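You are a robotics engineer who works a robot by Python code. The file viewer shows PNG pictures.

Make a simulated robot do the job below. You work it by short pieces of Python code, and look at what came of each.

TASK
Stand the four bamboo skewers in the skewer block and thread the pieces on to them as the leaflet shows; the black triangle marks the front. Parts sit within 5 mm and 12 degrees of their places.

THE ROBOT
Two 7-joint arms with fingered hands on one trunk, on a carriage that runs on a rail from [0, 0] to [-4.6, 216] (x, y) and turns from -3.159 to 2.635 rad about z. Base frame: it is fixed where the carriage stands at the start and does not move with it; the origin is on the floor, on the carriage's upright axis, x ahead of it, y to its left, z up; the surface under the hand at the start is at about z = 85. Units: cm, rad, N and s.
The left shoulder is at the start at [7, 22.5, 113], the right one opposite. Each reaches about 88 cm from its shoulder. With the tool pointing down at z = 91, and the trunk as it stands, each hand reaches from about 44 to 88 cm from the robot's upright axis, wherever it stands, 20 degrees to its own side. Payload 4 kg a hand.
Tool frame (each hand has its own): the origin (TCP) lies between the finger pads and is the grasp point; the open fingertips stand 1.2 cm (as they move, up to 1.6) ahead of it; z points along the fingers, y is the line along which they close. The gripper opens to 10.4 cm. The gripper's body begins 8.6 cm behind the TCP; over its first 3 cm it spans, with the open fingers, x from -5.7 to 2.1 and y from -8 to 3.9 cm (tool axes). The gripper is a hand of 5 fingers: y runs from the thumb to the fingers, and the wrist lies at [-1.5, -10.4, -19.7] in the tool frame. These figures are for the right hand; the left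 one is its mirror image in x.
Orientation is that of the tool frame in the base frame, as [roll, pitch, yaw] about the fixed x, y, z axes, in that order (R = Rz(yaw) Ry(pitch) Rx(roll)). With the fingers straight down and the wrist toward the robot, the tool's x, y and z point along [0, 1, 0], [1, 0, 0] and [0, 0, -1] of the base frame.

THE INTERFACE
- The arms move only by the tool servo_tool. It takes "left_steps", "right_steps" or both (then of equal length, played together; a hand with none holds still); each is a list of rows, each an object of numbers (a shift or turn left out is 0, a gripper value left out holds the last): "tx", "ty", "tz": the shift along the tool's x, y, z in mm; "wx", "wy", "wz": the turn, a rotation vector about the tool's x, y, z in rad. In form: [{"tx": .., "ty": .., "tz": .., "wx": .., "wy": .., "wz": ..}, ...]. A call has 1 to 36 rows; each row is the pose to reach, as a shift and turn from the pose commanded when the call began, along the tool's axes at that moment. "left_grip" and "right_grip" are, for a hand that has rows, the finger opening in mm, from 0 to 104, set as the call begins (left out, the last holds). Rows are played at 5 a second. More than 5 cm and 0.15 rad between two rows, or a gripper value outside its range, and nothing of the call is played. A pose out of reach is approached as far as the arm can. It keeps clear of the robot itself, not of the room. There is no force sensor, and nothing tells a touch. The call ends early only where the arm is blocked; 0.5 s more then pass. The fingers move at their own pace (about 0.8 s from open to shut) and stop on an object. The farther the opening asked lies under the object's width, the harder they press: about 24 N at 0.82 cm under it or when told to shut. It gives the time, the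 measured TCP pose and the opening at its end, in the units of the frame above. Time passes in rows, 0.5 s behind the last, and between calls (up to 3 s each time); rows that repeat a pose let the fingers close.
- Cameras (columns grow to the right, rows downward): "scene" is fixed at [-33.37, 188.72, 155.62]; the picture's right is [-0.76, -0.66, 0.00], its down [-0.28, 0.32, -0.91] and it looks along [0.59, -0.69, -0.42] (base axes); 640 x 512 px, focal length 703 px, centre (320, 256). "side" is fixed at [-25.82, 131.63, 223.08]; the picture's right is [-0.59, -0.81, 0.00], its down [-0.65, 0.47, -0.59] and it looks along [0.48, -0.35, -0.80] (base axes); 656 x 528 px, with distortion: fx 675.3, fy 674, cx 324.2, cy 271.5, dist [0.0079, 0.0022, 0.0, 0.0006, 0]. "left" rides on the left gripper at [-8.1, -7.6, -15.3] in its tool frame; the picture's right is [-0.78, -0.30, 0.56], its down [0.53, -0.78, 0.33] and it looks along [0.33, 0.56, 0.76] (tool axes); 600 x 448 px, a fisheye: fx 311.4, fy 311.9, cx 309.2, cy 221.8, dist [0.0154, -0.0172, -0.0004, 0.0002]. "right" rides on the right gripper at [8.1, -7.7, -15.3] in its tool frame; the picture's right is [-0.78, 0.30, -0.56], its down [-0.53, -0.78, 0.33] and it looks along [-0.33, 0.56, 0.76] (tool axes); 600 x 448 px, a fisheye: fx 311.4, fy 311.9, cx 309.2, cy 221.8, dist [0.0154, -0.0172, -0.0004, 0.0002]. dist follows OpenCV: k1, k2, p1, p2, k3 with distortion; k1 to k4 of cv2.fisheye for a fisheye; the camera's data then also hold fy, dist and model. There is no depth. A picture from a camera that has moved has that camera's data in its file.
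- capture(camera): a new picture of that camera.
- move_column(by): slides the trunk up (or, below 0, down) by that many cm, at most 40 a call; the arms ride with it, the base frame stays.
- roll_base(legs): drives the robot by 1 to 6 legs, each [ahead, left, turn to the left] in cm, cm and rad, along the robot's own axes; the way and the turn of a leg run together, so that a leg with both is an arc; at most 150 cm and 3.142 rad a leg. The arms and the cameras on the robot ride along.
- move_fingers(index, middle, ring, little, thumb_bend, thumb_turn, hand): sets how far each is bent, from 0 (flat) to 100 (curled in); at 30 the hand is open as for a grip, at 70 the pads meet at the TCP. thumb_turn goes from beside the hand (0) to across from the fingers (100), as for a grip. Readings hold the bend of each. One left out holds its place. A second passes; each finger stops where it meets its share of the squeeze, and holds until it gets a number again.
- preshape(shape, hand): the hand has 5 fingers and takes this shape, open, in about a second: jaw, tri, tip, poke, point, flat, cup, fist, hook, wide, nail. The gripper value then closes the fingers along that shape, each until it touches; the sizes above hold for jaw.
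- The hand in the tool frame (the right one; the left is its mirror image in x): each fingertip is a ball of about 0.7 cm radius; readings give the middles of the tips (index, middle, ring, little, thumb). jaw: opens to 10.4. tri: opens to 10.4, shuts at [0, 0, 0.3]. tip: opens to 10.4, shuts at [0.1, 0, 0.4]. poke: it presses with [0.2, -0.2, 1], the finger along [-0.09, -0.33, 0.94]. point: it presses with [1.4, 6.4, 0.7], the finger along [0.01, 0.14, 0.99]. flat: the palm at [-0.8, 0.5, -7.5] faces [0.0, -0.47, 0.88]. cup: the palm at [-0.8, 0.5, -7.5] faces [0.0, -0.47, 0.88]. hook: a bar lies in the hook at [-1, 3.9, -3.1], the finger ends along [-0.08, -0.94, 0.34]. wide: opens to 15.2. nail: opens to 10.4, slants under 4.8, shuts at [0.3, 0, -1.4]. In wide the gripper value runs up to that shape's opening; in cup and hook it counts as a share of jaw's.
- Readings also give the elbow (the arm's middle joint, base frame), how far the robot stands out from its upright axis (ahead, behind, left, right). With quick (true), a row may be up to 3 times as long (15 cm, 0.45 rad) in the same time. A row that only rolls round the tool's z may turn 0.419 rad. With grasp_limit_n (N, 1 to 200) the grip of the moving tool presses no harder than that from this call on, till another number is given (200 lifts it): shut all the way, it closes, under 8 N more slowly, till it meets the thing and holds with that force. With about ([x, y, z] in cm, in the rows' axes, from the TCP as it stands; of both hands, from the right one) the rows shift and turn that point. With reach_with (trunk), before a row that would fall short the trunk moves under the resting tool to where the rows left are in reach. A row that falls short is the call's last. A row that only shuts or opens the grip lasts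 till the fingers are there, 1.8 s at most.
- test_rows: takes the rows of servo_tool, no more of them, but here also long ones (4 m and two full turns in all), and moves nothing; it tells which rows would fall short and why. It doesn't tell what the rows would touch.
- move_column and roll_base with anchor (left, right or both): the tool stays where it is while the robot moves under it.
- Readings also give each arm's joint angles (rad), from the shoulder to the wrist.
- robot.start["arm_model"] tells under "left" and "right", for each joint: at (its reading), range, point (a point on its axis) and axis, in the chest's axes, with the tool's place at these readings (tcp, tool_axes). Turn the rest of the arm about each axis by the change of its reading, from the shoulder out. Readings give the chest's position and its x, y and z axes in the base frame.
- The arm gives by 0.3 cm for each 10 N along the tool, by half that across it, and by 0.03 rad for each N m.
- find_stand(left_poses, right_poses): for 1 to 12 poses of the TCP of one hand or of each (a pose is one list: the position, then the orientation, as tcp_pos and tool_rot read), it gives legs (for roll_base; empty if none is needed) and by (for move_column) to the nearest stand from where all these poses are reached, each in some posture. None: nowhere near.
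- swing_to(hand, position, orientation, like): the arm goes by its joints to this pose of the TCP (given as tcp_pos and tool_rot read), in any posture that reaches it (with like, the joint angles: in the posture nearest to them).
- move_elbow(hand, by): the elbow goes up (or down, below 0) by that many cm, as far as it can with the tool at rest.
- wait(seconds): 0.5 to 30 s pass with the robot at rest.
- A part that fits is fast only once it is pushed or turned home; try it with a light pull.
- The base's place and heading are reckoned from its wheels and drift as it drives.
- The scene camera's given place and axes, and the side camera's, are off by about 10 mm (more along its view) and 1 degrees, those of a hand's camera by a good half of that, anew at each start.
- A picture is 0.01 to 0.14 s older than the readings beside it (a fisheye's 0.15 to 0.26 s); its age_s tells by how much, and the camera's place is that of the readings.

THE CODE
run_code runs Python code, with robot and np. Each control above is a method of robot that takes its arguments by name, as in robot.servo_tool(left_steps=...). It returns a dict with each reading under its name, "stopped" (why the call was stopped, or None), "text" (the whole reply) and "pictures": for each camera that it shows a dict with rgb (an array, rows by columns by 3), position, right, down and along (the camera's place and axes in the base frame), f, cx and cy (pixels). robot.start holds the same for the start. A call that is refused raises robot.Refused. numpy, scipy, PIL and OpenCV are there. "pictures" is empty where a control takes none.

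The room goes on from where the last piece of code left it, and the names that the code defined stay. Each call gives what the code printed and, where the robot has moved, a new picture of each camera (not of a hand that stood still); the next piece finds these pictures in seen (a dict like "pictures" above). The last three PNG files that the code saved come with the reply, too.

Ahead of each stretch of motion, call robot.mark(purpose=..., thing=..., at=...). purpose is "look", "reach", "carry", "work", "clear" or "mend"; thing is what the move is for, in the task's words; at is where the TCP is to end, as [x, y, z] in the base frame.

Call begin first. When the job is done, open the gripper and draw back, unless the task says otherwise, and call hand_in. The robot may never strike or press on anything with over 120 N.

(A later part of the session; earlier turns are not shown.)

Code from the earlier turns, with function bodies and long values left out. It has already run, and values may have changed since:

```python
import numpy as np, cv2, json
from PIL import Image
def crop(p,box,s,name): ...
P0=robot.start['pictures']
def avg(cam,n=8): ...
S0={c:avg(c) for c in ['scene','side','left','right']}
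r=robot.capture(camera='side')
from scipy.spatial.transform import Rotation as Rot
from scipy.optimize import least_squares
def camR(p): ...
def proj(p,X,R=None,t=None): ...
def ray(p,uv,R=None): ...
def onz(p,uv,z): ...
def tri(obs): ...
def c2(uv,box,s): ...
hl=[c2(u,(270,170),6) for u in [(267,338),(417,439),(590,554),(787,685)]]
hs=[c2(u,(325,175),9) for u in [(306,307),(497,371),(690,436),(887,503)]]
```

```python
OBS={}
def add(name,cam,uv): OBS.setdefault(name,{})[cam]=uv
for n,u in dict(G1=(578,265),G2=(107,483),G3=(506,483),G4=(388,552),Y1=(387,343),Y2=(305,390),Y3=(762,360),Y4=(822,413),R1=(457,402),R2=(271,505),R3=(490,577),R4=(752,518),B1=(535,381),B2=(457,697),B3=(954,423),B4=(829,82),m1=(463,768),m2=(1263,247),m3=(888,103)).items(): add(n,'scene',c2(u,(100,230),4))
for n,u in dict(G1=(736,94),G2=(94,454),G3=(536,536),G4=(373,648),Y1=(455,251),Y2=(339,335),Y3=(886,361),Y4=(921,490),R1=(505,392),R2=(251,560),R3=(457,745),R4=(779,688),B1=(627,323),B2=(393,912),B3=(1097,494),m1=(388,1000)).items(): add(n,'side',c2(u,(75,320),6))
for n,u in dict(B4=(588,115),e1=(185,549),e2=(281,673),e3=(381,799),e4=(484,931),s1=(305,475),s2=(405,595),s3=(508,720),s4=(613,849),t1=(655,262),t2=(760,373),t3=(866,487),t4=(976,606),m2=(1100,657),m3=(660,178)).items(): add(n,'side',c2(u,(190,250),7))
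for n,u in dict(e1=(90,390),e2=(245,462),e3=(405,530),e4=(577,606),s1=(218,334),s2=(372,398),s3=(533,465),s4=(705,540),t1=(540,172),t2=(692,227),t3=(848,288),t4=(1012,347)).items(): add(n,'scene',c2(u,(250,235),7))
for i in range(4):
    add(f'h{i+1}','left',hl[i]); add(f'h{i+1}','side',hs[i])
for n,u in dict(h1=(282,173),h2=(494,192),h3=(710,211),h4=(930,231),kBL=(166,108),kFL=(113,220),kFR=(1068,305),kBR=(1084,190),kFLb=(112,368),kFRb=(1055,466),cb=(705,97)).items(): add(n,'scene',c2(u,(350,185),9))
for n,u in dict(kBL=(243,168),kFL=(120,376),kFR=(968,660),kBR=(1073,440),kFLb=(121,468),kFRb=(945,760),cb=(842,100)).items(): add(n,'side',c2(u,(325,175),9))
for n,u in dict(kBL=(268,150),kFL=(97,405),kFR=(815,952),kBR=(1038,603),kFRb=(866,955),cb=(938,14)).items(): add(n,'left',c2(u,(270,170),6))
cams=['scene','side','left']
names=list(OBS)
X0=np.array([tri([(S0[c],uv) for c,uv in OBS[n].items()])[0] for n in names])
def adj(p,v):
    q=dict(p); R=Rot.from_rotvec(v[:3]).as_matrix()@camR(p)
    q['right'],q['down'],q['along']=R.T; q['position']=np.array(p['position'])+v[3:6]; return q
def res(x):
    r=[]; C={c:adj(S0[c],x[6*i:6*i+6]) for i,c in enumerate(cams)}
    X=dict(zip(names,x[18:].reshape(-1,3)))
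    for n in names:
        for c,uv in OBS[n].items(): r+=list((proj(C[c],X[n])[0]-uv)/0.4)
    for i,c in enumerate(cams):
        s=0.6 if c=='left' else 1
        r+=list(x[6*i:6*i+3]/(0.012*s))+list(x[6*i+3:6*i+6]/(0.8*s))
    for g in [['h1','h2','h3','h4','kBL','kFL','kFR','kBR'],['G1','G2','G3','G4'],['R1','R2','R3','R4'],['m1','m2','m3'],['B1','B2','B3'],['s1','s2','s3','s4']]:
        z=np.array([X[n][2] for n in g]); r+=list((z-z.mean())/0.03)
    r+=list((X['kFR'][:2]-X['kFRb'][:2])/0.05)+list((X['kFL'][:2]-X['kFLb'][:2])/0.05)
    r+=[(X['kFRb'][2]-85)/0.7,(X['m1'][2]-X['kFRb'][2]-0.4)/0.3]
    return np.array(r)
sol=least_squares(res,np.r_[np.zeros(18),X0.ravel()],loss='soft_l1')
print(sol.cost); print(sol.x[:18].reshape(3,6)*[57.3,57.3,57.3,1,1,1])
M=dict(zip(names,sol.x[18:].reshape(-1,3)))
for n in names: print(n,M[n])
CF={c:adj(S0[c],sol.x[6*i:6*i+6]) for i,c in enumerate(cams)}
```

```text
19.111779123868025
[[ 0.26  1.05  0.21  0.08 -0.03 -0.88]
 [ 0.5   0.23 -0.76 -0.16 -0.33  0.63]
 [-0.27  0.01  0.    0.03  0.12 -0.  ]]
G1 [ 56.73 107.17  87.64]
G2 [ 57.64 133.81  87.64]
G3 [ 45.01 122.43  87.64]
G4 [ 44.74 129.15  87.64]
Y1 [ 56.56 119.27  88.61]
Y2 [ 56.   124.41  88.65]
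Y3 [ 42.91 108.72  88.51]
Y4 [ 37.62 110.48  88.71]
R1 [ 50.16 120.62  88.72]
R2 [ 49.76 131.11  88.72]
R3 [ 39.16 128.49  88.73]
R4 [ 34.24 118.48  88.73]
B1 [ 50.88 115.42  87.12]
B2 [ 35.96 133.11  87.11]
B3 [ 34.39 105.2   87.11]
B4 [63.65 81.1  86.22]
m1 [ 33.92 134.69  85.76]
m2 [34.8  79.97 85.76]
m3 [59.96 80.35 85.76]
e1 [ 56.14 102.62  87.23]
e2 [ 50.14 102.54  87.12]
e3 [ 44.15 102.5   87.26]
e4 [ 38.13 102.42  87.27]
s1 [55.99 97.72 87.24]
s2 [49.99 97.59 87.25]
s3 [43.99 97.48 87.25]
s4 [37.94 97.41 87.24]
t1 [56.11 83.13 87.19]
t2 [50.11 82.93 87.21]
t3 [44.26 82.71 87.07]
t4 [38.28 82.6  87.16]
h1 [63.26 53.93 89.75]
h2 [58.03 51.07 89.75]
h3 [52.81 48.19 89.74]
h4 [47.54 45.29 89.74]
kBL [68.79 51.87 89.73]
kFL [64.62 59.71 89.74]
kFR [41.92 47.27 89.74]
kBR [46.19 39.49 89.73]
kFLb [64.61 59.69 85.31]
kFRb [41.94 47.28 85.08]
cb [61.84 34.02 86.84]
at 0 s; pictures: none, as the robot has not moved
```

```python
# leaflet corners
lf={'TL':(c2((28,290),(70,130),5),c2((40,492),(35,170),5)),'TR':(c2((885,40),(70,130),5),c2((900,46),(35,170),5)),
    'BL':(c2((358,1068),(70,130),5),c2((372,1038),(35,170),5)),'BR':(c2((1145,680),(70,130),5),c2((1128,582),(35,170),5))}
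LF={}
for k,(a,b) in lf.items():
    LF[k],e=tri([(CF['scene'],a),(CF['side'],b)]); print(k,LF[k],e)
print('table front', onz(CF['side'],(139,497),85.2), onz(CF['side'],(420,302),85.2), onz(CF['scene'],(214,437),85.2))
print('wall', onz(CF['side'],(41,336),85.2), onz(CF['side'],(540,55),85.2))
AM=robot.start['arm_model']
def fk(hand,q):
    m=AM[hand]; T=np.eye(4); pts=[]
    for i in range(7):
        a=np.array(m['axis'][i]); a=a/np.linalg.norm(a); p=np.array(m['point'][i])
        pts.append(T[:3,:3]@p+T[:3,3])
        R=Rot.from_rotvec(a*(q[i]-m['at'][i])).as_matrix(); Ti=np.eye(4); Ti[:3,:3]=R; Ti[:3,3]=p-R@p; T=T@Ti
    return T[:3,:3]@np.array(m['tcp'])+T[:3,3], T[:3,:3]@np.array(m['tool_axes']).T, np.array(pts)
def Rpt(psi,th):
    psi,th=np.radians([psi,th]); y=np.array([np.cos(psi),np.sin(psi),0]); x0=np.array([-np.sin(psi),np.cos(psi),0]); z0=np.array([0,0,-1.])
    return np.array([x0*np.cos(th)+z0*np.sin(th),y,z0*np.cos(th)-x0*np.sin(th)]).T
def ik(hand,p,R,chest,q0,w=0.02):
    lo,hi=np.array(AM[hand]['range']).T
    def f(q):
        a,B,_=fk(hand,q); return np.r_[(a+chest-p),20*Rot.from_matrix(B@R.T).as_rotvec(),w*(q-q0)]
    s=least_squares(f,np.clip(q0,lo+.06,hi-.06),bounds=(lo+.05,hi-.05))
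    return s.x,np.linalg.norm(s.fun[:6])
def rpy(R): return [float(v) for v in Rot.from_matrix(R).as_euler('xyz')]
qL=np.array(AM['left']['at'])
tests={'sk pick1':([56,94,87.3],Rpt(0,-40)),'sk pick4':([38,94,87.3],Rpt(0,-40)),'sk pl1':([63.3,53.9,95],Rpt(29,50)),'sk pl4':([47.5,45.3,95],Rpt(29,50)),
 'sk pl4 90':([47.5,45.3,97],Rpt(29,90)),'top1':([63.3,53.9,109],Rpt(29,30)),'top4':([47.5,45.3,109],Rpt(29,30)),'low4':([47.5,45.3,92],Rpt(29,30)),'low1':([63.3,53.9,92],Rpt(29,30)),
 'G2':([57.6,133.8,87],Rpt(45,30)),'B2':([36,133,87],Rpt(30,30)),'B3':([34.4,105,87],Rpt(10,30)),'R4':([34.2,118.5,87],Rpt(20,30)),'B4':([63.6,81,87],Rpt(20,30))}
for by in [68,74]:
  for cz in [113,123]:
    ch=np.array([-4.6*by/216,by,cz]); print('stand',ch)
    for k,(p,R) in tests.items():
        q,e=ik('left',np.array(p),R,ch,qL); print('  ',k,q,round(e,2),'elbow',fk('left',q)[2][3]+ch)
```

```text
TL [ 75.8  128.7  111.15] [0.04, 0.04]
TR [ 76.02  86.99 111.31] [0.07, 0.07]
BL [ 60.93 128.53  85.06] [0.12, 0.12]
BR [60.97 86.91 85.37] [0.03, 0.03]
table front [ 32.18 135.77  85.2 ] [33.45 58.21 85.2 ] [ 31.92 136.74  85.2 ]
wall [ 80.36 136.47  85.2 ] [ 82.89 -38.24  85.2 ]
stand [ -1.45  68.   113.  ]
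   sk pick1 [ 0.9   0.62 -1.02  1.89  0.14 -1.88  0.53] 0.0 elbow [ 28.75 108.78  96.05]
   sk pick4 [ 1.69  0.72 -2.12  2.46  0.71 -1.96  1.53] 0.34 elbow [ 32.09 111.74 115.06]
   sk pl1 [ 0.78 -0.11 -0.77  1.56 -0.06 -1.31  1.69] 0.0 elbow [30.32 85.34 90.21]
   sk pl4 [ 0.67 -0.25 -1.09  1.79 -0.29 -1.62  1.92] 0.0 elbow [26.43 80.23 88.14]
   sk pl4 90 [ 0.03 -0.35 -0.83  1.81 -0.85 -0.6   2.09] 0.0 elbow [ 7.86 77.42 81.64]
   top1 [-1.1   2.52  1.29  1.92  1.05 -0.76  2.22] 16.28 elbow [ 31.38 108.86 125.46]
   top4 [-1.1   2.52  1.41  2.2   1.06 -0.84  2.41] 19.87 elbow [ 31.31 108.82 125.68]
   low4 [ 0.88 -0.31 -1.15  1.59 -0.03 -1.85  1.87] 0.0 elbow [30.61 78.29 93.44]
   low1 [ 0.99 -0.14 -0.93  1.36  0.1  -1.53  1.64] 0.0 elbow [34.22 84.24 95.72]
   G2 [ 0.41  1.15 -0.12  1.12  1.23 -0.88  0.56] 0.0 elbow [ 13.08 121.4  100.82]
   B2 [-0.31  0.82  1.01  1.53  1.3  -1.38  0.04] 0.0 elbow [ -0.08 116.57  91.83]
   B3 [ 0.4   2.05 -1.13  2.31  1.8   0.03  0.44] 0.0 elbow [  0.93 121.56 126.18]
   R4 [ 1.1   2.05 -1.63  1.99  2.28 -0.34 -0.12] 0.0 elbow [ -7.   121.54 119.24]
   B4 [ 0.67  0.46 -0.55  1.74  0.46 -1.3   1.15] 0.0 elbow [ 26.13 104.51  89.76]
stand [ -1.45  68.   123.  ]
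   sk pick1 [ 0.72  0.58 -1.04  1.76 -0.02 -1.7   0.6 ] 0.0 elbow [ 25.72 107.6  101.55]
   sk pick4 [ 0.27  0.69 -0.94  2.3  -0.32 -1.96  0.6 ] 0.0 elbow [ 13.99 110.82  97.01]
   sk pl1 [ 0.58 -0.14 -0.72  1.46 -0.21 -1.07  1.66] 0.0 elbow [25.13 84.38 95.81]
   sk pl4 [ 0.43 -0.21 -1.09  1.68 -0.46 -1.36  1.93] 0.0 elbow [20.22 81.72 93.55]
   sk pl4 90 [ 0.31 -0.06 -1.15  1.6  -1.1  -0.8   2.86] 0.0 elbow [16.61 86.8  91.01]
   top1 [ 1.14 -0.14 -0.91  1.36  0.21 -1.64  1.64] 0.0 elbow [ 36.43  84.03 110.19]
   top4 [ 1.1  -0.33 -1.13  1.6   0.17 -1.96  1.93] 0.0 elbow [ 34.09  77.81 109.43]
   low4 [ 0.66 -0.27 -1.19  1.5  -0.22 -1.64  1.87] 0.0 elbow [25.91 79.52 98.  ]
   low1 [ 0.81 -0.15 -0.93  1.26 -0.05 -1.34  1.65] 0.0 elbow [ 30.65  84.   100.92]
   G2 [ 0.39  1.01 -0.15  0.95  1.25 -0.72  0.39] 0.0 elbow [ 14.28 119.15 106.79]
   B2 [-0.41  0.79  0.83  1.39  1.42 -1.1  -0.11] 0.0 elbow [ -2.2  115.79 101.55]
   B3 [-0.04  1.82 -0.95  2.15  1.98  0.25  0.13] 0.0 elbow [  7.   123.82 129.88]
   R4 [-0.03  1.9  -1.08  1.86  1.25  0.4   1.04] 0.0 elbow [  6.76 123.27 132.18]
   B4 [ 0.5   0.38 -0.51  1.61  0.35 -1.08  1.07] 0.0 elbow [ 22.3  102.26  95.78]
stand [ -1.58  74.   113.  ]
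   sk pick1 [ 1.    0.48 -1.15  1.82  0.16 -1.96  0.62] 0.0 elbow [ 31.84 110.72  96.89]
   sk pick4 [ 1.74  0.46 -2.12  2.39  0.91 -1.96  1.72] 0.0 elbow [ 36.41 109.95 117.31]
   sk pl1 [ 0.85 -0.23 -0.84  1.38 -0.11 -1.27  1.78] 0.0 elbow [30.96 87.23 92.46]
   sk pl4 [ 0.83 -0.35 -1.2   1.57 -0.2  -1.6   2.1 ] 0.0 elbow [29.01 83.05 92.44]
   sk pl4 90 [ 0.37 -0.29 -1.1   1.61 -0.94 -0.89  2.55] 0.0 elbow [17.94 85.13 83.44]
   top1 [-1.1   2.52  1.29  1.95  1.02 -0.69  2.27] 21.07 elbow [ 31.26 114.86 125.46]
   top4 [-1.1   2.52  1.39  2.19  1.03 -0.75  2.43] 24.88 elbow [ 31.19 114.82 125.66]
   low4 [ 1.4  -0.35 -1.57  1.38  0.6  -1.62  2.37] 0.7 elbow [ 36.21  82.93 107.72]
   low1 [ 1.07 -0.29 -0.98  1.14  0.09 -1.47  1.71] 0.0 elbow [34.09 85.32 98.4 ]
   G2 [ 0.28  1.14 -0.06  1.37  1.08 -0.9   0.81] 0.0 elbow [ 11.21 127.37  99.84]
   B2 [-0.35  0.72  1.    1.77  1.24 -1.38  0.19] 0.0 elbow [ -1.94 120.19  89.67]
   B3 [ 0.89  1.9  -1.44  2.45  0.75 -0.33  1.43] 0.0 elbow [ -1.42 129.34 118.86]
   R4 [ 0.26  2.14 -1.14  2.18  1.35  0.21  1.02] 0.0 elbow [  1.98 126.12 129.44]
   B4 [ 0.71  0.33 -0.63  1.71  0.36 -1.34  1.22] 0.0 elbow [ 27.88 106.56  89.46]
stand [ -1.58  74.   123.  ]
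   sk pick1 [ 0.79  0.45 -1.14  1.69 -0.03 -1.78  0.66] 0.0 elbow [ 28.45 109.53 101.56]
   sk pick4 [ 0.15  0.37 -0.84  2.23 -0.61 -1.96  0.35] 0.0 elbow [ 11.48 107.47  91.33]
   sk pl1 [ 0.67 -0.25 -0.81  1.27 -0.27 -1.04  1.79] 0.0 elbow [26.65 86.76 98.21]
   sk pl4 [ 0.54 -0.34 -1.17  1.46 -0.46 -1.35  2.06] 0.0 elbow [22.15 83.5  96.34]
   sk pl4 90 [ 0.39 -0.2  -1.23  1.4  -1.14 -0.86  2.95] 0.0 elbow [18.62 87.77 92.84]
   top1 [ 1.21 -0.29 -0.96  1.15  0.2  -1.57  1.69] 0.0 elbow [ 35.83  85.1  112.74]
   top4 [ 1.65 -0.35 -1.57  1.39  0.85 -1.6   2.41] 0.72 elbow [ 36.55  82.93 125.55]
   low4 [ 1.08 -0.35 -1.57  1.28  0.27 -1.55  2.3 ] 0.59 elbow [ 32.97  82.93 108.28]
   low1 [ 0.9  -0.29 -0.99  1.03 -0.05 -1.28  1.74] 0.0 elbow [ 31.19  85.05 103.9 ]
   G2 [ 0.24  0.99 -0.09  1.22  1.03 -0.74  0.7 ] 0.0 elbow [ 11.73 124.91 105.31]
   B2 [ 1.51  1.87 -2.15  1.63  2.52 -0.26 -0.4 ] 0.0 elbow [ -3.13 129.46 122.41]
   B3 [ 0.45  1.68 -1.33  2.28 -0.26 -0.32  2.3 ] 0.0 elbow [  5.02 130.5  124.94]
   R4 [ 0.14  1.86 -1.17  2.04  1.74  0.29  0.5 ] 0.0 elbow [  5.04 129.58 131.07]
   B4 [ 0.54  0.27 -0.59  1.57  0.24 -1.12  1.15] 0.0 elbow [ 23.74 104.6   95.46]
at 0 s; pictures: none, as the robot has not moved
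```

```python
def Rz(a): return Rot.from_rotvec([0,0,a]).as_matrix()
import time
def fkf(hand,q):
    m=AMN[hand]; R=np.eye(3); t=np.zeros(3); pts=[]
    for i in range(7):
        K=m['K'][i]; p=m['p'][i]; a=q[i]-m['at'][i]
        pts.append(R@p+t)
        Ri=np.eye(3)+np.sin(a)*K+(1-np.cos(a))*m['K2'][i]
        t=R@(p-Ri@p)+t; R=R@Ri
    return R@m['tcp']+t,R@m['TA'],np.array(pts)
AMN={}
for h in AM:
    m=AM[h]; Ks=[]
    for a in m['axis']:
        a=np.array(a)/np.linalg.norm(a); Ks.append(np.array([[0,-a[2],a[1]],[a[2],0,-a[0]],[-a[1],a[0],0]]))
    AMN[h]=dict(K=Ks,K2=[k@k for k in Ks],p=np.array(m['point']),at=m['at'],tcp=np.array(m['tcp']),TA=np.array(m['tool_axes']).T,rng=np.array(m['range']))
def ikm(hand,p,R,ch,hd,q0,zmin=98):
    lo,hi=AMN[hand]['rng'].T; Rc=Rz(hd); pl=Rc.T@(np.array(p)-ch); Rl=Rc.T@R
    def f(q):
        a,B,pts=fkf(hand,q); E=B@Rl.T; e=Rc@pts[3]+ch
        return np.r_[(a-pl),10*np.array([E[2,1]-E[1,2],E[0,2]-E[2,0],E[1,0]-E[0,1]]),5*(3-np.trace(E)),0.5*np.maximum(0,0.7-(q-lo))**2,0.5*np.maximum(0,0.7-(hi-q))**2,0.03*max(0,zmin-e[2])*(e[0]>20),0.003*(q-q0)]
    s=least_squares(f,np.clip(q0,lo+.03,hi-.03),bounds=(lo+.02,hi-.02),max_nfev=60)
    q=s.x; return q,np.linalg.norm(s.fun[:7]),min((q-lo).min(),(hi-q).min()),Rc@fkf(hand,q)[2][3]+ch
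qn=np.array([0.6,0.6,-0.7,1.7,0.2,-1.3,1.0])
tests={'skp1':([56,94,87.3],Rpt(0,-35)),'skp4':([38,94,87.3],Rpt(0,-35)),'pl1':([63.3,53.9,95],Rpt(29,55)),'pl4':([47.5,45.3,95],Rpt(29,55)),
 'top1':([63.3,53.9,109],Rpt(29,30)),'top4':([47.5,45.3,109],Rpt(29,30)),'low4':([47.5,45.3,92],Rpt(29,30)),
 'G2':([57.6,133.8,87],Rpt(45,30)),'B2':([36,133,87],Rpt(45,30)),'B3':([34.4,105,87],Rpt(30,30)),'R4':([34.2,118.5,87],Rpt(30,30))}
t0=time.time()
for by in [60,66,72]:
  for hd in [0,-0.25,-0.5]:
    for cz in [123,131]:
        ch=np.array([-4.6*by/216,by,cz]); out=[]
        for k,(p,R) in tests.items():
            q,e,mg,el=ikm('left',p,R,ch,hd,qn); out.append(mg if e<0.2 else -e)
        print(by,hd,cz,np.array(out),round(min(out),2))
print(time.time()-t0)
```

```text
60 0 123 [ 0.51  0.15  0.66  0.57  0.6   0.42  0.41 -0.22  0.83  0.41  0.68] -0.22
60 0 131 [ 0.66  0.35  0.65  0.57  0.6   0.39  0.44 -2.37  0.93  0.02  0.67] -2.37
60 -0.25 123 [0.51 0.03 0.64 0.41 0.39 0.28 0.18 0.34 0.72 0.28 0.65] 0.03
60 -0.25 131 [ 0.65  0.25  0.76  0.58  0.44  0.28  0.46 -1.74  0.64  0.02  0.85] -1.74
60 -0.5 123 [ 0.4  -1.47  0.45  0.24  0.29  0.16  0.08 -0.44  0.19 -2.28  0.14] -2.28
60 -0.5 131 [ 0.58  0.2   0.62  0.42  0.39  0.16  0.46 -2.5   0.63 -1.82  0.08] -2.5
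66 0 123 [0.4  0.16 0.6  0.41 0.48 0.25 0.26 0.8  0.79 0.26 0.63] 0.16
66 0 131 [0.58 0.36 0.55 0.41 0.48 0.25 0.27 0.47 0.7  0.37 0.8 ] 0.25
66 -0.25 123 [0.41 0.03 0.76 0.44 0.47 0.3  0.3  0.89 0.67 0.25 0.65] 0.03
66 -0.25 131 [ 0.51  0.24  0.67  0.58  0.48  0.3   0.4   0.61  0.91 -0.81  0.71] -0.81
66 -0.5 123 [ 0.38 -2.35  0.55  0.33  0.2   0.17  0.08  0.83  0.2  -0.75  0.21] -2.35
66 -0.5 131 [ 0.56  0.17  0.69  0.56  0.35  0.18  0.43  0.51  0.72 -1.46  0.03] -1.46
72 0 123 [0.3  0.19 0.44 0.24 0.3  0.08 0.09 1.11 0.78 0.14 0.45] 0.08
72 0 131 [ 0.53  0.41  0.39  0.24  0.3   0.08  0.08  0.89  0.76  0.35 -0.29] -0.29
72 -0.25 123 [0.32 0.07 0.66 0.45 0.6  0.35 0.34 1.01 0.68 0.11 0.27] 0.07
72 -0.25 131 [ 0.43  0.28  0.62  0.45  0.59  0.33  0.35  0.85  0.69 -0.57  0.02] -0.57
72 -0.5 123 [ 0.36 -1.74  0.67  0.33  0.22  0.2   0.12  0.86  0.16  0.06 -2.56] -2.56
72 -0.5 131 [ 0.43  0.18  0.68  0.59  0.3   0.22  0.38  0.62  0.09 -3.26 -2.14] -3.26
30.022547245025635
at 0 s; pictures: none, as the robot has not moved
```

```python
def camtool(h):
    p=robot.start['pictures'][h]; Rt=Rot.from_euler('xyz',robot.start[h+'_tool_rot']).as_matrix(); t=np.array(robot.start[h+'_tcp_pos'])
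    return Rt.T@camR(p),Rt.T@(np.array(p['position'])-t)
CT={h:camtool(h) for h in['left','right']}
for h in CT: print(CT[h])
H=np.array([M[f'h{i}'] for i in range(1,5)])
U=(H[0]-H[3]); U[2]=0; U/=np.linalg.norm(U); N=np.array([-U[1],U[0],0]); print(U,N,np.degrees(np.arctan2(U[1],U[0])))
targ=np.r_[H,H+[0,0,16],H+[0,0,19.5]]
ch=np.array([-1.4,65,126]); pr=robot.start['pictures']['right']
handpts=np.array([[x,y,z] for x in(-5.8,2.8) for y in(-5.2,4.1) for z in (-1.2,-8)]+[[-1.5,-10.4,-19.7],[8.1,-7.7,-15.3]])
def wcost(q,full=False):
    a,B,pts=fkf('right',q); a=a+ch; pts=pts+ch
    Rc=B@CT['right'][0]; C=a+B@CT['right'][1]
    uv=proj(pr,targ,Rc,C); r=np.hypot(uv[:,0]-309,uv[:,1]-222)
    hp=a+handpts@B.T; lo,hi=AMN['right']['rng'].T
    occl=np.minimum(uv[:,0]-300,uv[:,1]-140)
    d=np.linalg.norm(targ-C,axis=1); los=H.mean(0)-C; az=np.degrees(np.arctan2(los[1],los[0]))
    back=(hp-H[0])@N
    res=np.r_[np.maximum(0,occl)*.1,np.maximum(0,r-285)*.1,np.maximum(0,abs(uv[:,1]-224)-195)*.1,0.05*d,(C[2]-106)*.5,max(0,95-az)*.1,
       np.maximum(0,back+7),np.maximum(0,93-hp[:8,2]),np.maximum(0,97-hp[8:,2]),max(0,100-pts[3][2]),np.maximum(0,hp[:,0]-74),4*np.maximum(0,0.4-(q-lo)),4*np.maximum(0,0.4-(hi-q))]
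    if full: return a,B,C,uv,d,az,pts
    return res
rng=np.random.default_rng(0); out=[]
lo,hi=AMN['right']['rng'].T
for i in range(40):
    q0=np.array(AM['right']['at']) if i==0 else rng.uniform(lo+.4,hi-.4)
    s=least_squares(wcost,q0,max_nfev=80); out.append((s.cost,s.x))
out.sort(key=lambda t:t[0])
for c,q in out[:10]:
    a,B,C,uv,d,az,pts=wcost(q,True); print(round(c,2),'q',q,'tcp',a,'cam',C,'az',round(az),'d',d[:4],'elbow',pts[3],'wrist',pts[5],'\n    z',B[:,2],'y',B[:,1],uv[[0,3,8,11]].ravel())
```

```text
(array([[-0.78,  0.53,  0.33],
       [-0.3 , -0.78,  0.55],
       [ 0.56,  0.33,  0.76]]), array([ -8.31,  -7.6 , -15.18]))
(array([[-0.78, -0.54, -0.33],
       [ 0.3 , -0.78,  0.56],
       [-0.56,  0.33,  0.76]]), array([  8.28,  -7.65, -15.46]))
[0.88 0.48 0.  ] [-0.48  0.88  0.  ] 28.805541991088646
8.96 q [ 1.22  0.5  -1.9   0.42  0.36  1.55  1.7 ] tcp [62.63 44.77 99.04] cam [ 55.17  28.68 106.2 ] az 89 d [31.21 27.93 25.63 24.59] elbow [ 34.24  27.74 114.95] wrist [ 62.59  22.48 100.92] 
    z [-0.22  0.84 -0.49] y [0.53 0.52 0.66] [275.21 335.06 101.53 419.1  276.58 125.42  44.58 111.05]
8.96 q [ 0.98  0.43 -0.59  0.42 -0.84  1.61  1.93] tcp [62.63 44.77 99.04] cam [ 55.17  28.68 106.2 ] az 89 d [31.21 27.93 25.63 24.59] elbow [ 32.58  29.37 109.88] wrist [ 62.59  22.48 100.92] 
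    z [-0.22  0.84 -0.49] y [0.53 0.52 0.66] [275.21 335.06 101.53 419.1  276.59 125.42  44.58 111.05]
8.96 q [ 0.98  0.43 -0.59  0.42 -0.83  1.61  1.93] tcp [62.63 44.77 99.04] cam [ 55.17  28.68 106.2 ] az 89 d [31.21 27.93 25.63 24.59] elbow [ 32.58  29.34 109.9 ] wrist [ 62.59  22.48 100.92] 
    z [-0.22  0.84 -0.49] y [0.53 0.52 0.66] [275.21 335.06 101.53 419.1  276.58 125.42  44.58 111.04]
8.97 q [ 0.95  0.4  -0.38  0.43 -1.02  1.64  1.96] tcp [62.62 44.76 99.03] cam [ 55.12  28.69 106.2 ] az 89 d [31.22 27.93 25.62 24.58] elbow [ 32.49  30.06 109.2 ] wrist [ 62.53  22.46 100.93] 
    z [-0.22  0.84 -0.49] y [0.54 0.52 0.66] [275.01 334.87 101.54 419.11 276.48 125.29  44.61 110.76]
8.97 q [ 0.95  0.39 -0.33  0.43  2.06 -1.64 -1.17] tcp [62.61 44.75 99.03] cam [ 55.1   28.69 106.2 ] az 89 d [31.22 27.93 25.62 24.57] elbow [ 32.49  30.29 109.03] wrist [ 62.51  22.46 100.92] 
    z [-0.22  0.84 -0.49] y [0.54 0.52 0.66] [274.94 334.81 101.54 419.12 276.45 125.25  44.61 110.66]
8.98 q [ 1.28  0.48 -2.2   0.41 -2.5  -1.58 -1.5 ] tcp [62.63 44.77 99.03] cam [ 55.15  28.66 106.15] az 89 d [31.2  27.92 25.61 24.57] elbow [ 34.91  28.34 115.96] wrist [ 62.57  22.47 100.85] 
    z [-0.22  0.85 -0.49] y [0.53 0.52 0.67] [275.13 335.29 101.32 419.17 276.51 125.63  44.85 110.77]
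8.99 q [ 0.94  0.36 -0.19  0.44  1.93 -1.67 -1.16] tcp [62.61 44.74 99.03] cam [ 55.07  28.69 106.2 ] az 89 d [31.22 27.93 25.61 24.56] elbow [ 32.5   30.87 108.65] wrist [ 62.47  22.45 100.92] 
    z [-0.21  0.84 -0.49] y [0.54 0.52 0.66] [274.79 334.68 101.52 419.12 276.37 125.16  44.63 110.44]
9.06 q [ 0.92  0.31  0.04  0.46 -1.43  1.71  2.01] tcp [62.59 44.71 99.01] cam [ 54.96  28.7  106.2 ] az 89 d [31.24 27.94 25.59 24.52] elbow [ 32.53  31.97 108.  ] wrist [ 62.32  22.42 100.94] 
    z [-0.21  0.85 -0.49] y [0.54 0.52 0.66] [274.36 334.3  101.68 419.37 275.92 124.92  44.56 110.02]
9.49 q [ 1.4   0.63 -2.24  0.75 -2.53 -1.36 -1.74] tcp [62.36 43.91 98.89] cam [ 52.65  29.1  106.12] az 82 d [31.58 27.92 25.15 23.58] elbow [ 33.34  23.7  119.91] wrist [ 60.19  21.94 102.47] 
    z [-0.08  0.81 -0.58] y [0.48 0.54 0.69] [252.77 321.1   78.21 390.09 288.36 117.33  72.76  60.45]
9.93 q [ 1.58  0.61 -2.19  0.79 -0.35  1.83 -1.85] tcp [ 52.68  41.58 102.96] cam [ 69.17  32.62 106.66] az 129 d [27.84 27.39 28.22 30.24] elbow [ 34.43  24.39 125.03] wrist [ 64.06  25.01 112.77] 
    z [-0.46  0.89  0.02] y [-0.34 -0.15 -0.93] [114.55 100.69 302.07 157.25  52.24 355.47 300.33 374.94]
at 0 s; pictures: none, as the robot has not moved
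```

```python
robot.mark(purpose='reach',thing='bamboo skewers',at=[41.6,110.4,114.6])
r=robot.roll_base(legs=[[-1.3,65,0]]); print(r['text']); print(r['pictures'].keys())
r=robot.move_column(by=11,anchor='both'); print(r['text'])
```

```text
time_s: 3.8
left_tcp_pos: [41.15, 111.58, 114.53]
left_tool_rot: [-3.141, -0.001, 1.578]
left_opening: 10.39
left_shape: jaw
left_bend: [30.0, 30.0, 30.0, 30.0, 30.0, 97.0]
left_fingertips: [[-0.68, 5.83, 0.31], [1.04, 5.87, 0.42], [2.79, 6.02, 0.01], [4.24, 5.77, -1.83], [-0.08, -5.9, 0.15]]
left_joint angles: [0.482, 1.696, 0.119, 1.918, 1.672, -1.485, 0.361]
left_elbow: [5.0, 122.5, 118.05]
right_tcp_pos: [50.55, 68.97, 119.83]
right_tool_rot: [-3.141, -0.002, 1.579]
right_opening: 10.37
right_shape: jaw
right_bend: [30.0, 30.0, 30.0, 30.0, 30.0, 97.0]
right_fingertips: [[0.62, 5.82, 0.33], [-1.06, 5.88, 0.38], [-2.81, 5.94, -0.04], [-4.29, 5.73, -1.97], [-0.01, -5.93, 0.24]]
right_joint angles: [2.033, 0.236, -1.323, 1.569, -1.752, 1.773, -1.848]
right_elbow: [35.18, 37.75, 128.43]
trunk travel left (down, up): [-62.5, 31.5]
robot x, y, heading: [-1.31, 66.11, 0.008]
stands out: [59.5, 22.8, 172.1, 88.2]
chest position: [-1.54, 65.94, 113.01]
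chest axes: [[1.0, 0.0086, 0.0003], [-0.0086, 1.0, 0.0011], [-0.0003, -0.0011, 1.0]]
dict_keys([])
time_s: 7.7
left_tcp_pos: [41.15, 111.75, 114.56]
left_tool_rot: [-3.141, 0.001, 1.578]
left_opening: 10.39
left_shape: jaw
left_bend: [30.0, 30.0, 30.0, 30.0, 30.0, 97.0]
left_fingertips: [[-0.68, 5.83, 0.31], [1.04, 5.87, 0.42], [2.79, 6.02, 0.01], [4.24, 5.77, -1.83], [-0.08, -5.9, 0.15]]
left_joint angles: [0.223, 1.122, 0.489, 2.086, 1.223, -1.787, 0.276]
left_elbow: [9.84, 119.89, 110.65]
right_tcp_pos: [50.39, 69.13, 119.79]
right_tool_rot: [-3.141, 0.0, 1.579]
right_opening: 10.37
right_shape: jaw
right_bend: [30.0, 30.0, 30.0, 30.0, 30.0, 97.0]
right_fingertips: [[0.62, 5.82, 0.33], [-1.06, 5.88, 0.38], [-2.81, 5.94, -0.04], [-4.29, 5.73, -1.97], [-0.01, -5.93, 0.24]]
right_joint angles: [1.873, 0.291, -1.433, 1.782, -1.887, 1.672, -1.689]
right_elbow: [37.44, 36.06, 134.08]
trunk travel left (down, up): [-73.5, 20.5]
robot x, y, heading: [-1.31, 66.16, 0.008]
stands out: [59.6, 22.8, 172.1, 88.2]
chest position: [-1.44, 66.02, 124.01]
chest axes: [[1.0, 0.0086, 0.0], [-0.0086, 1.0, 0.0], [0.0, 0.0, 1.0]]
at 8 s; pictures: scene, right, left, side
```

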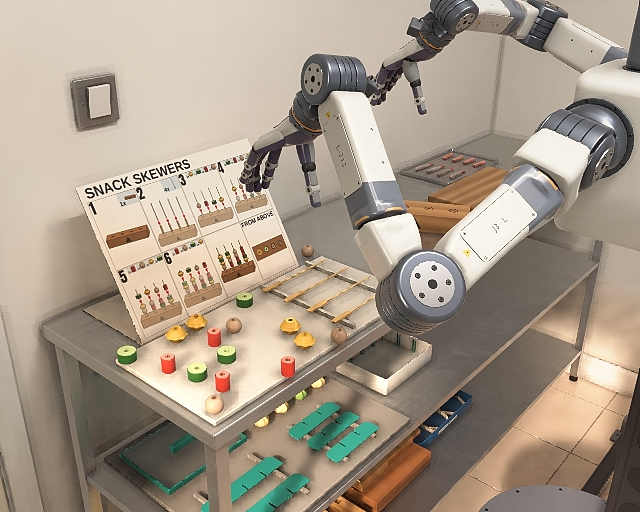

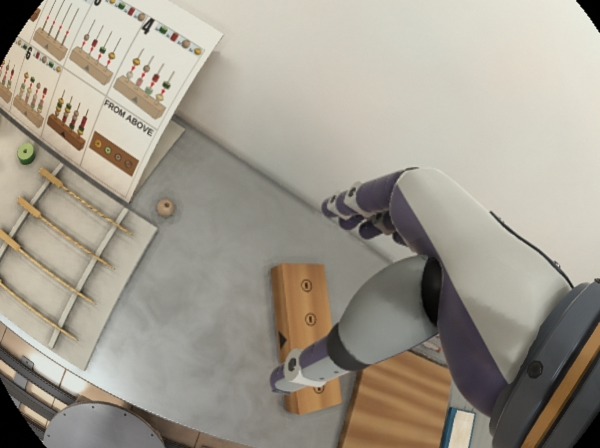

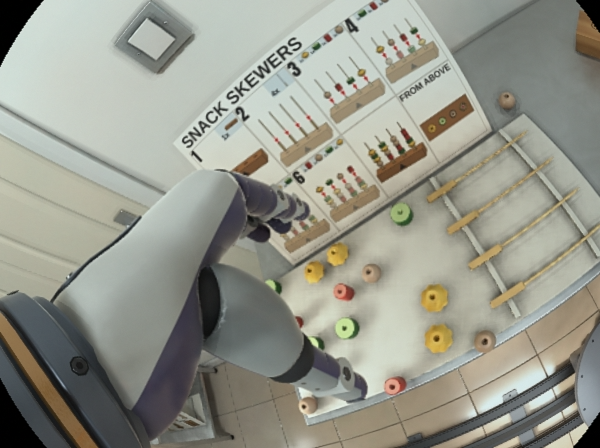

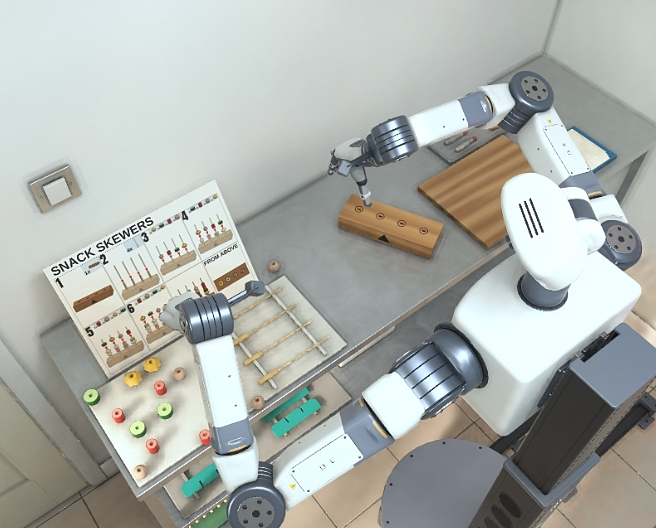

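```python
LAST=r
for i in range(3):
    c=robot.capture(camera='left'); print(c.keys(), c['pictures']['left']['position'],c['pictures']['left']['along'],c['pictures']['left']['age_s'])
np.set_printoptions(precision=3,suppress=True)
print(c['pictures']['left']['position'],c['pictures']['left']['along'])
S1={c:avg(c,10) for c in ['scene','side','left','right']}
def view(p,target,up,fov,size,name=None):
    # rectified virtual pinhole view looking at target
    C=np.array(p['position']); a=np.array(target)-C; a/=np.linalg.norm(a); rr=np.cross(a,up); rr/=np.linalg.norm(rr); dd=np.cross(a,rr)
    w,h=size; f=w/2/np.tan(np.radians(fov/2)); xx,yy=np.meshgrid(np.arange(w)-w/2+.5,np.arange(h)-h/2+.5)
    D=a+xx[...,None]/f*rr+yy[...,None]/f*dd
    uv=proj(p,C+D.reshape(-1,3)).reshape(h,w,2).astype(np.float32)
    im=cv2.remap(p['rgb'],uv[...,0],uv[...,1],cv2.INTER_CUBIC)
    if name: Image.fromarray(im).save(name)
    return im
def plane_view(p,O,ex,ey,wcm,hcm,s,name=None):
    xx,yy=np.meshgrid((np.arange(int(wcm*s))+.5)/s,(np.arange(int(hcm*s))+.5)/s)
    X=np.array(O)+xx[...,None]*np.array(ex)+yy[...,None]*np.array(ey)
    uv=proj(p,X.reshape(-1,3)).reshape(*xx.shape,2).astype(np.float32)
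    im=cv2.remap(p['rgb'],uv[...,0],uv[...,1],cv2.INTER_CUBIC)
    if name: Image.fromarray(im).save(name)
    return im
ey=LF['BL']-LF['TL']; ey/=np.linalg.norm(ey)
plane_view(S1['left'],LF['TL']+[0,1,0],[0,-1,0],ey,45,32,34,'a.png')
plane_view(S1['right'],LF['TL']+[0,1,0],[0,-1,0],ey,45,32,34,'b.png')
crop(S1['left'],(400,80,600,360),5,'c.png')
```

```text
dict_keys(['stopped', 'text', 'taken', 'pictures']) [ 33.61 103.6  129.76] [ 0.55  0.34 -0.76] 0.214
dict_keys(['stopped', 'text', 'taken', 'pictures']) [ 33.61 103.6  129.76] [ 0.55  0.34 -0.76] 0.214
dict_keys(['stopped', 'text', 'taken', 'pictures']) [ 33.61 103.6  129.76] [ 0.55  0.34 -0.76] 0.214
[ 33.61 103.6  129.76] [ 0.552  0.339 -0.761]
at 8 s; pictures: a.png, b.png, c.png
```

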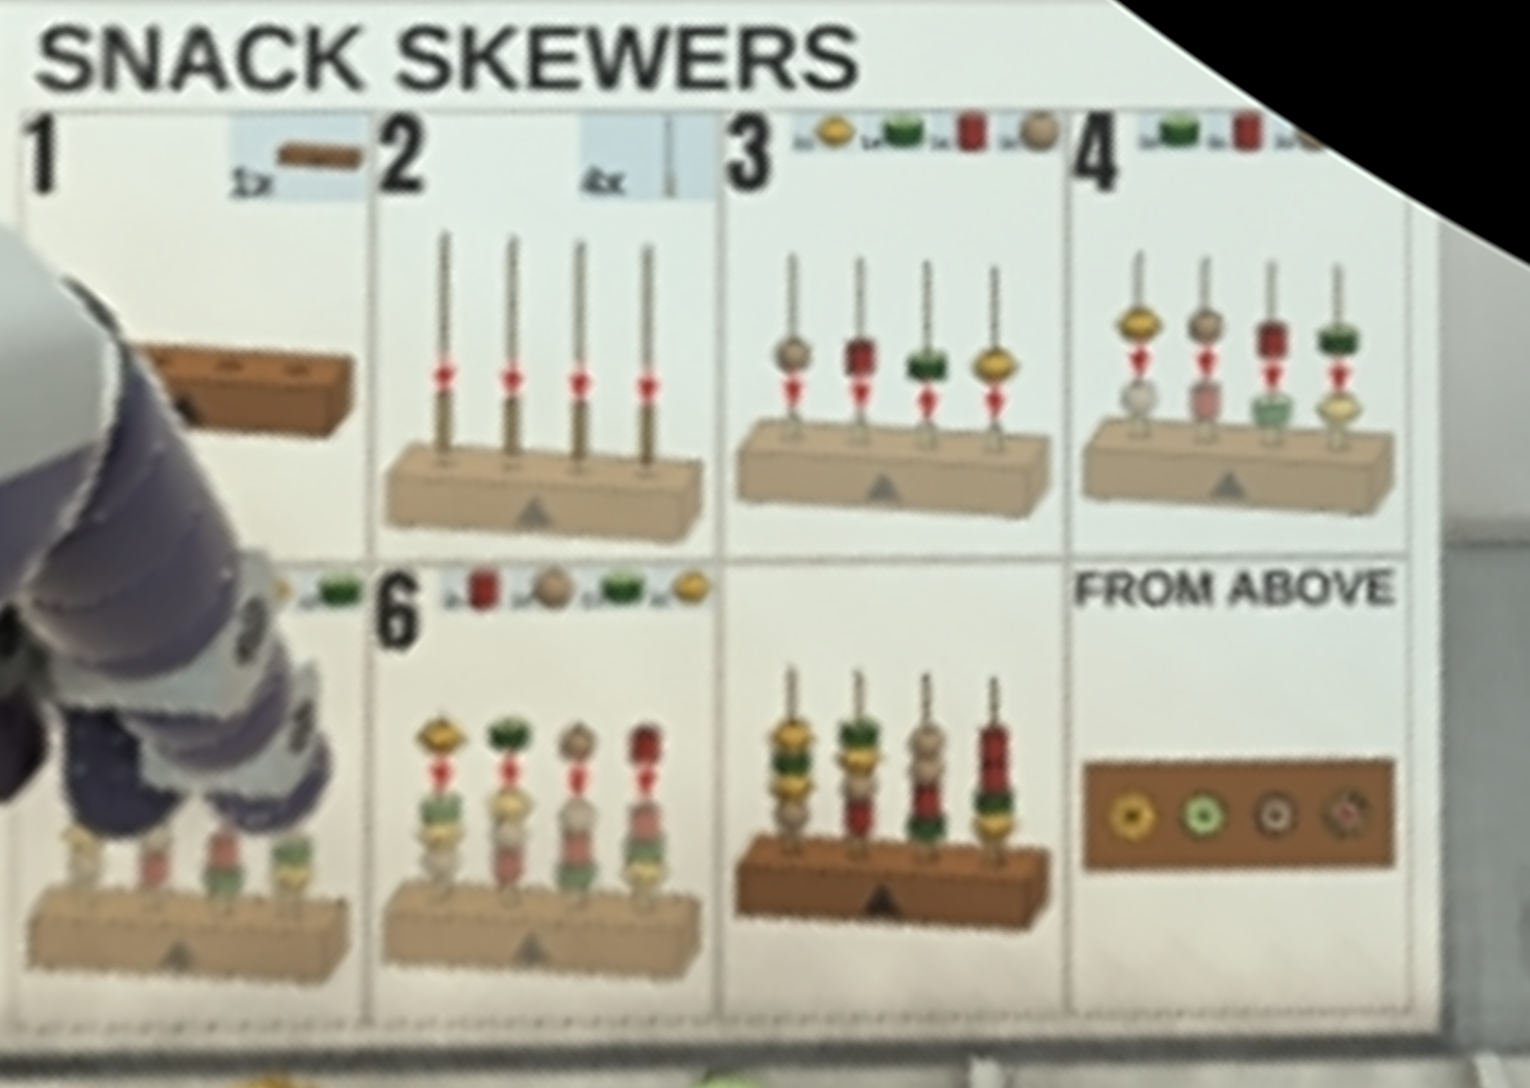

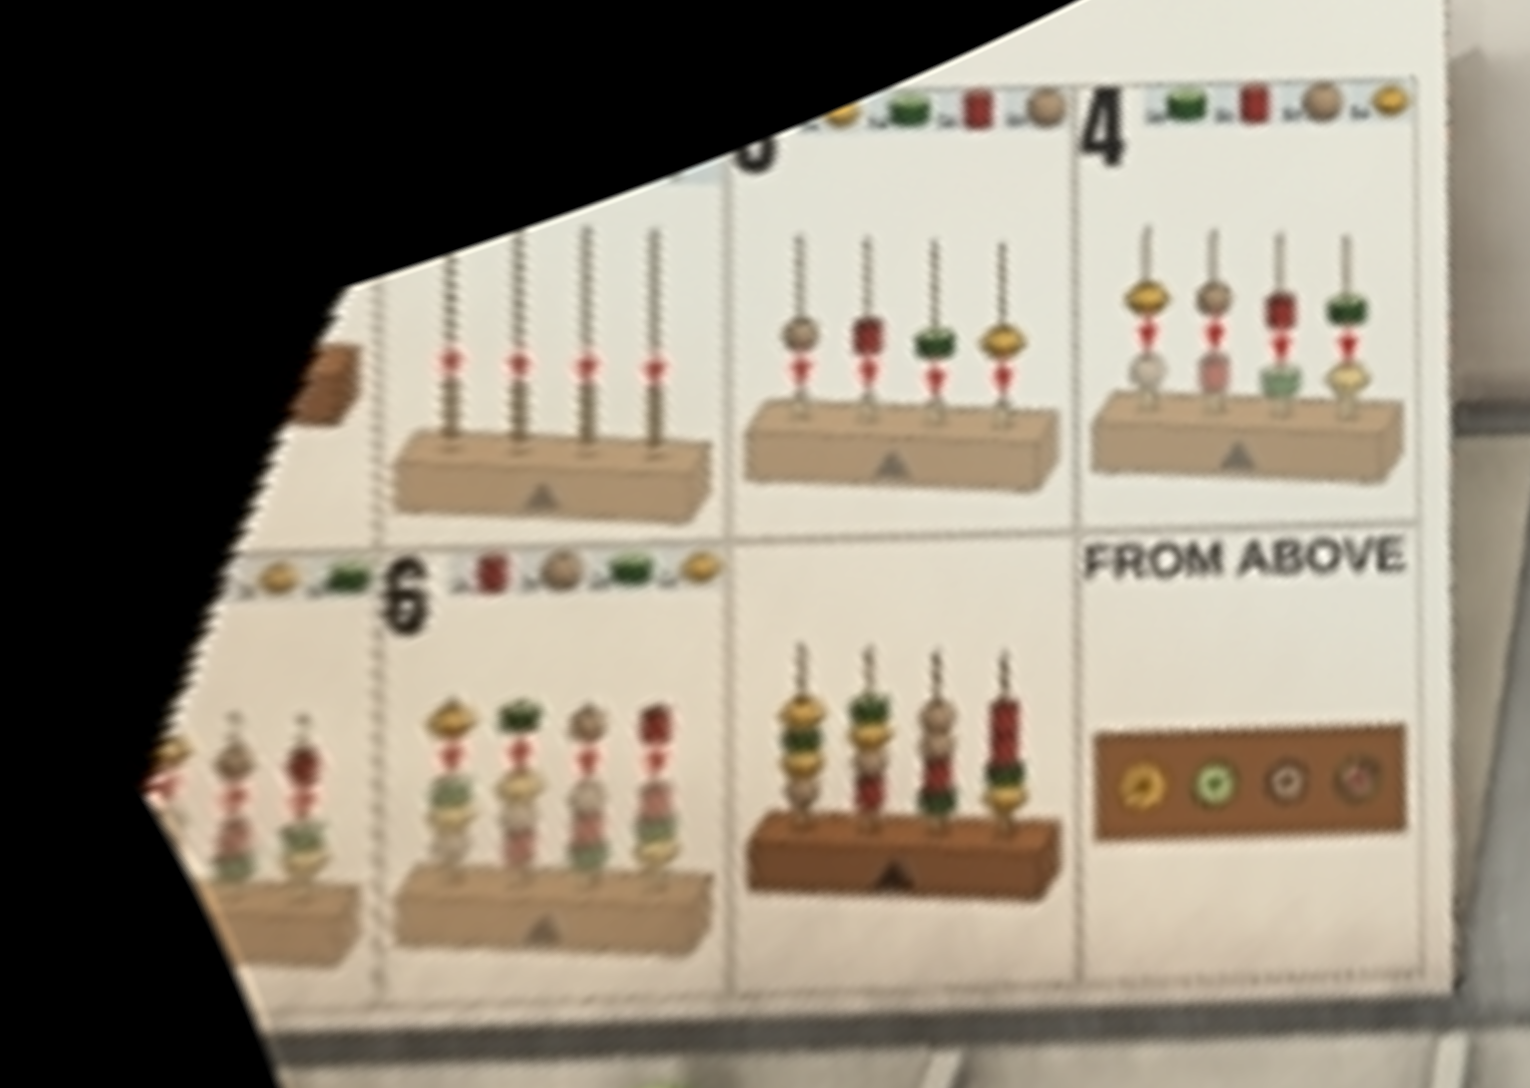

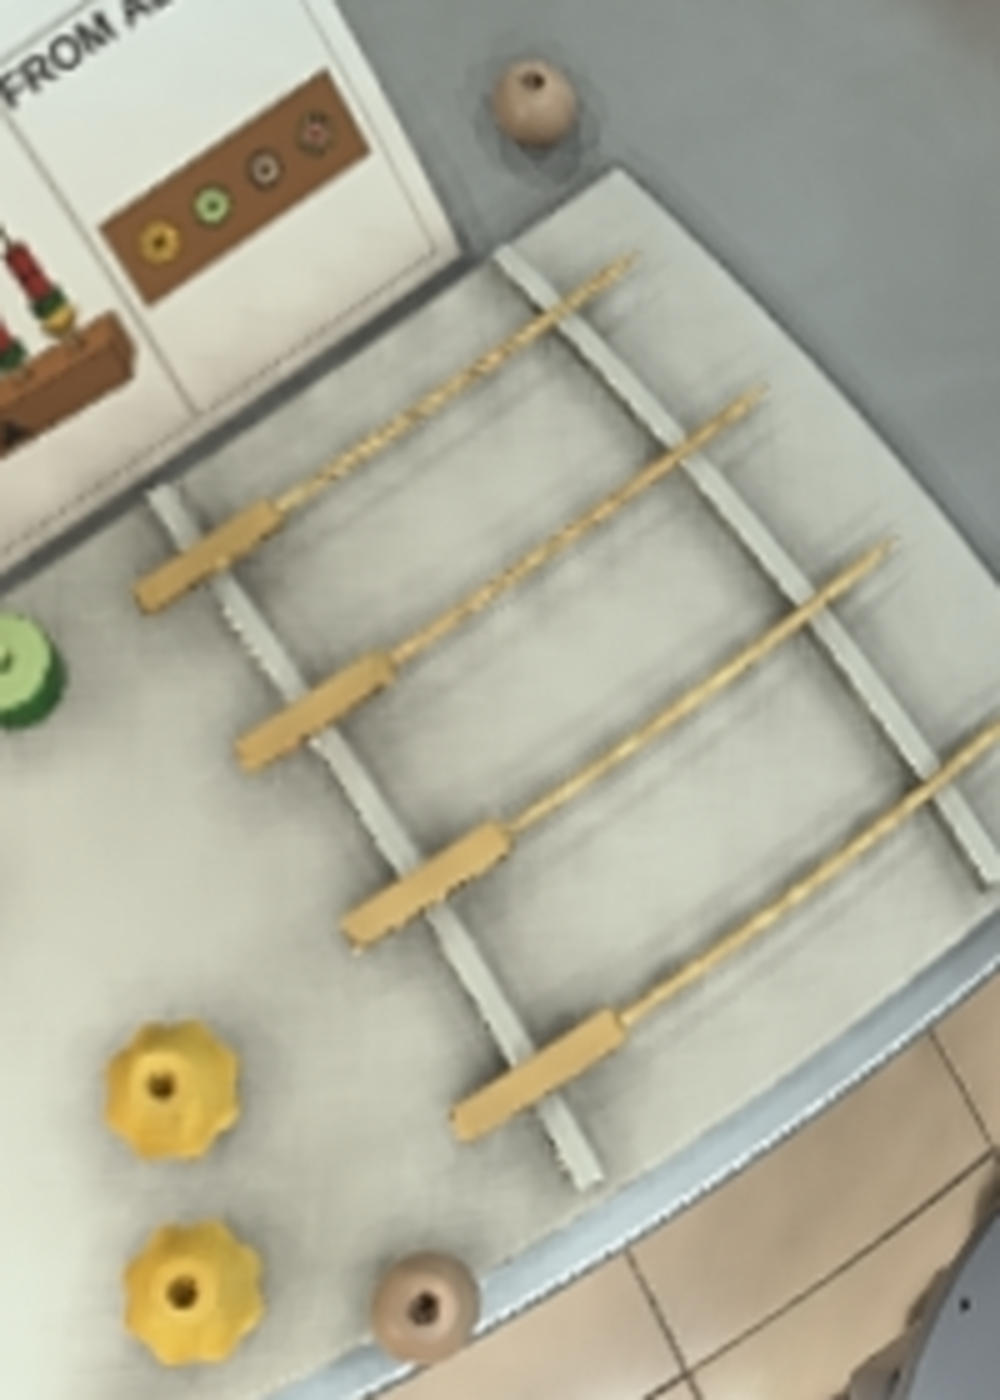

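```python
crop(S1['left'],(260,190,460,430),5,'a.png')
crop(S1['right'],(0,130,200,380),5,'b.png')
crop(S1['right'],(250,250,380,430),6,'c.png')
```

```text
at 8 s; pictures: a.png, b.png, c.png
```

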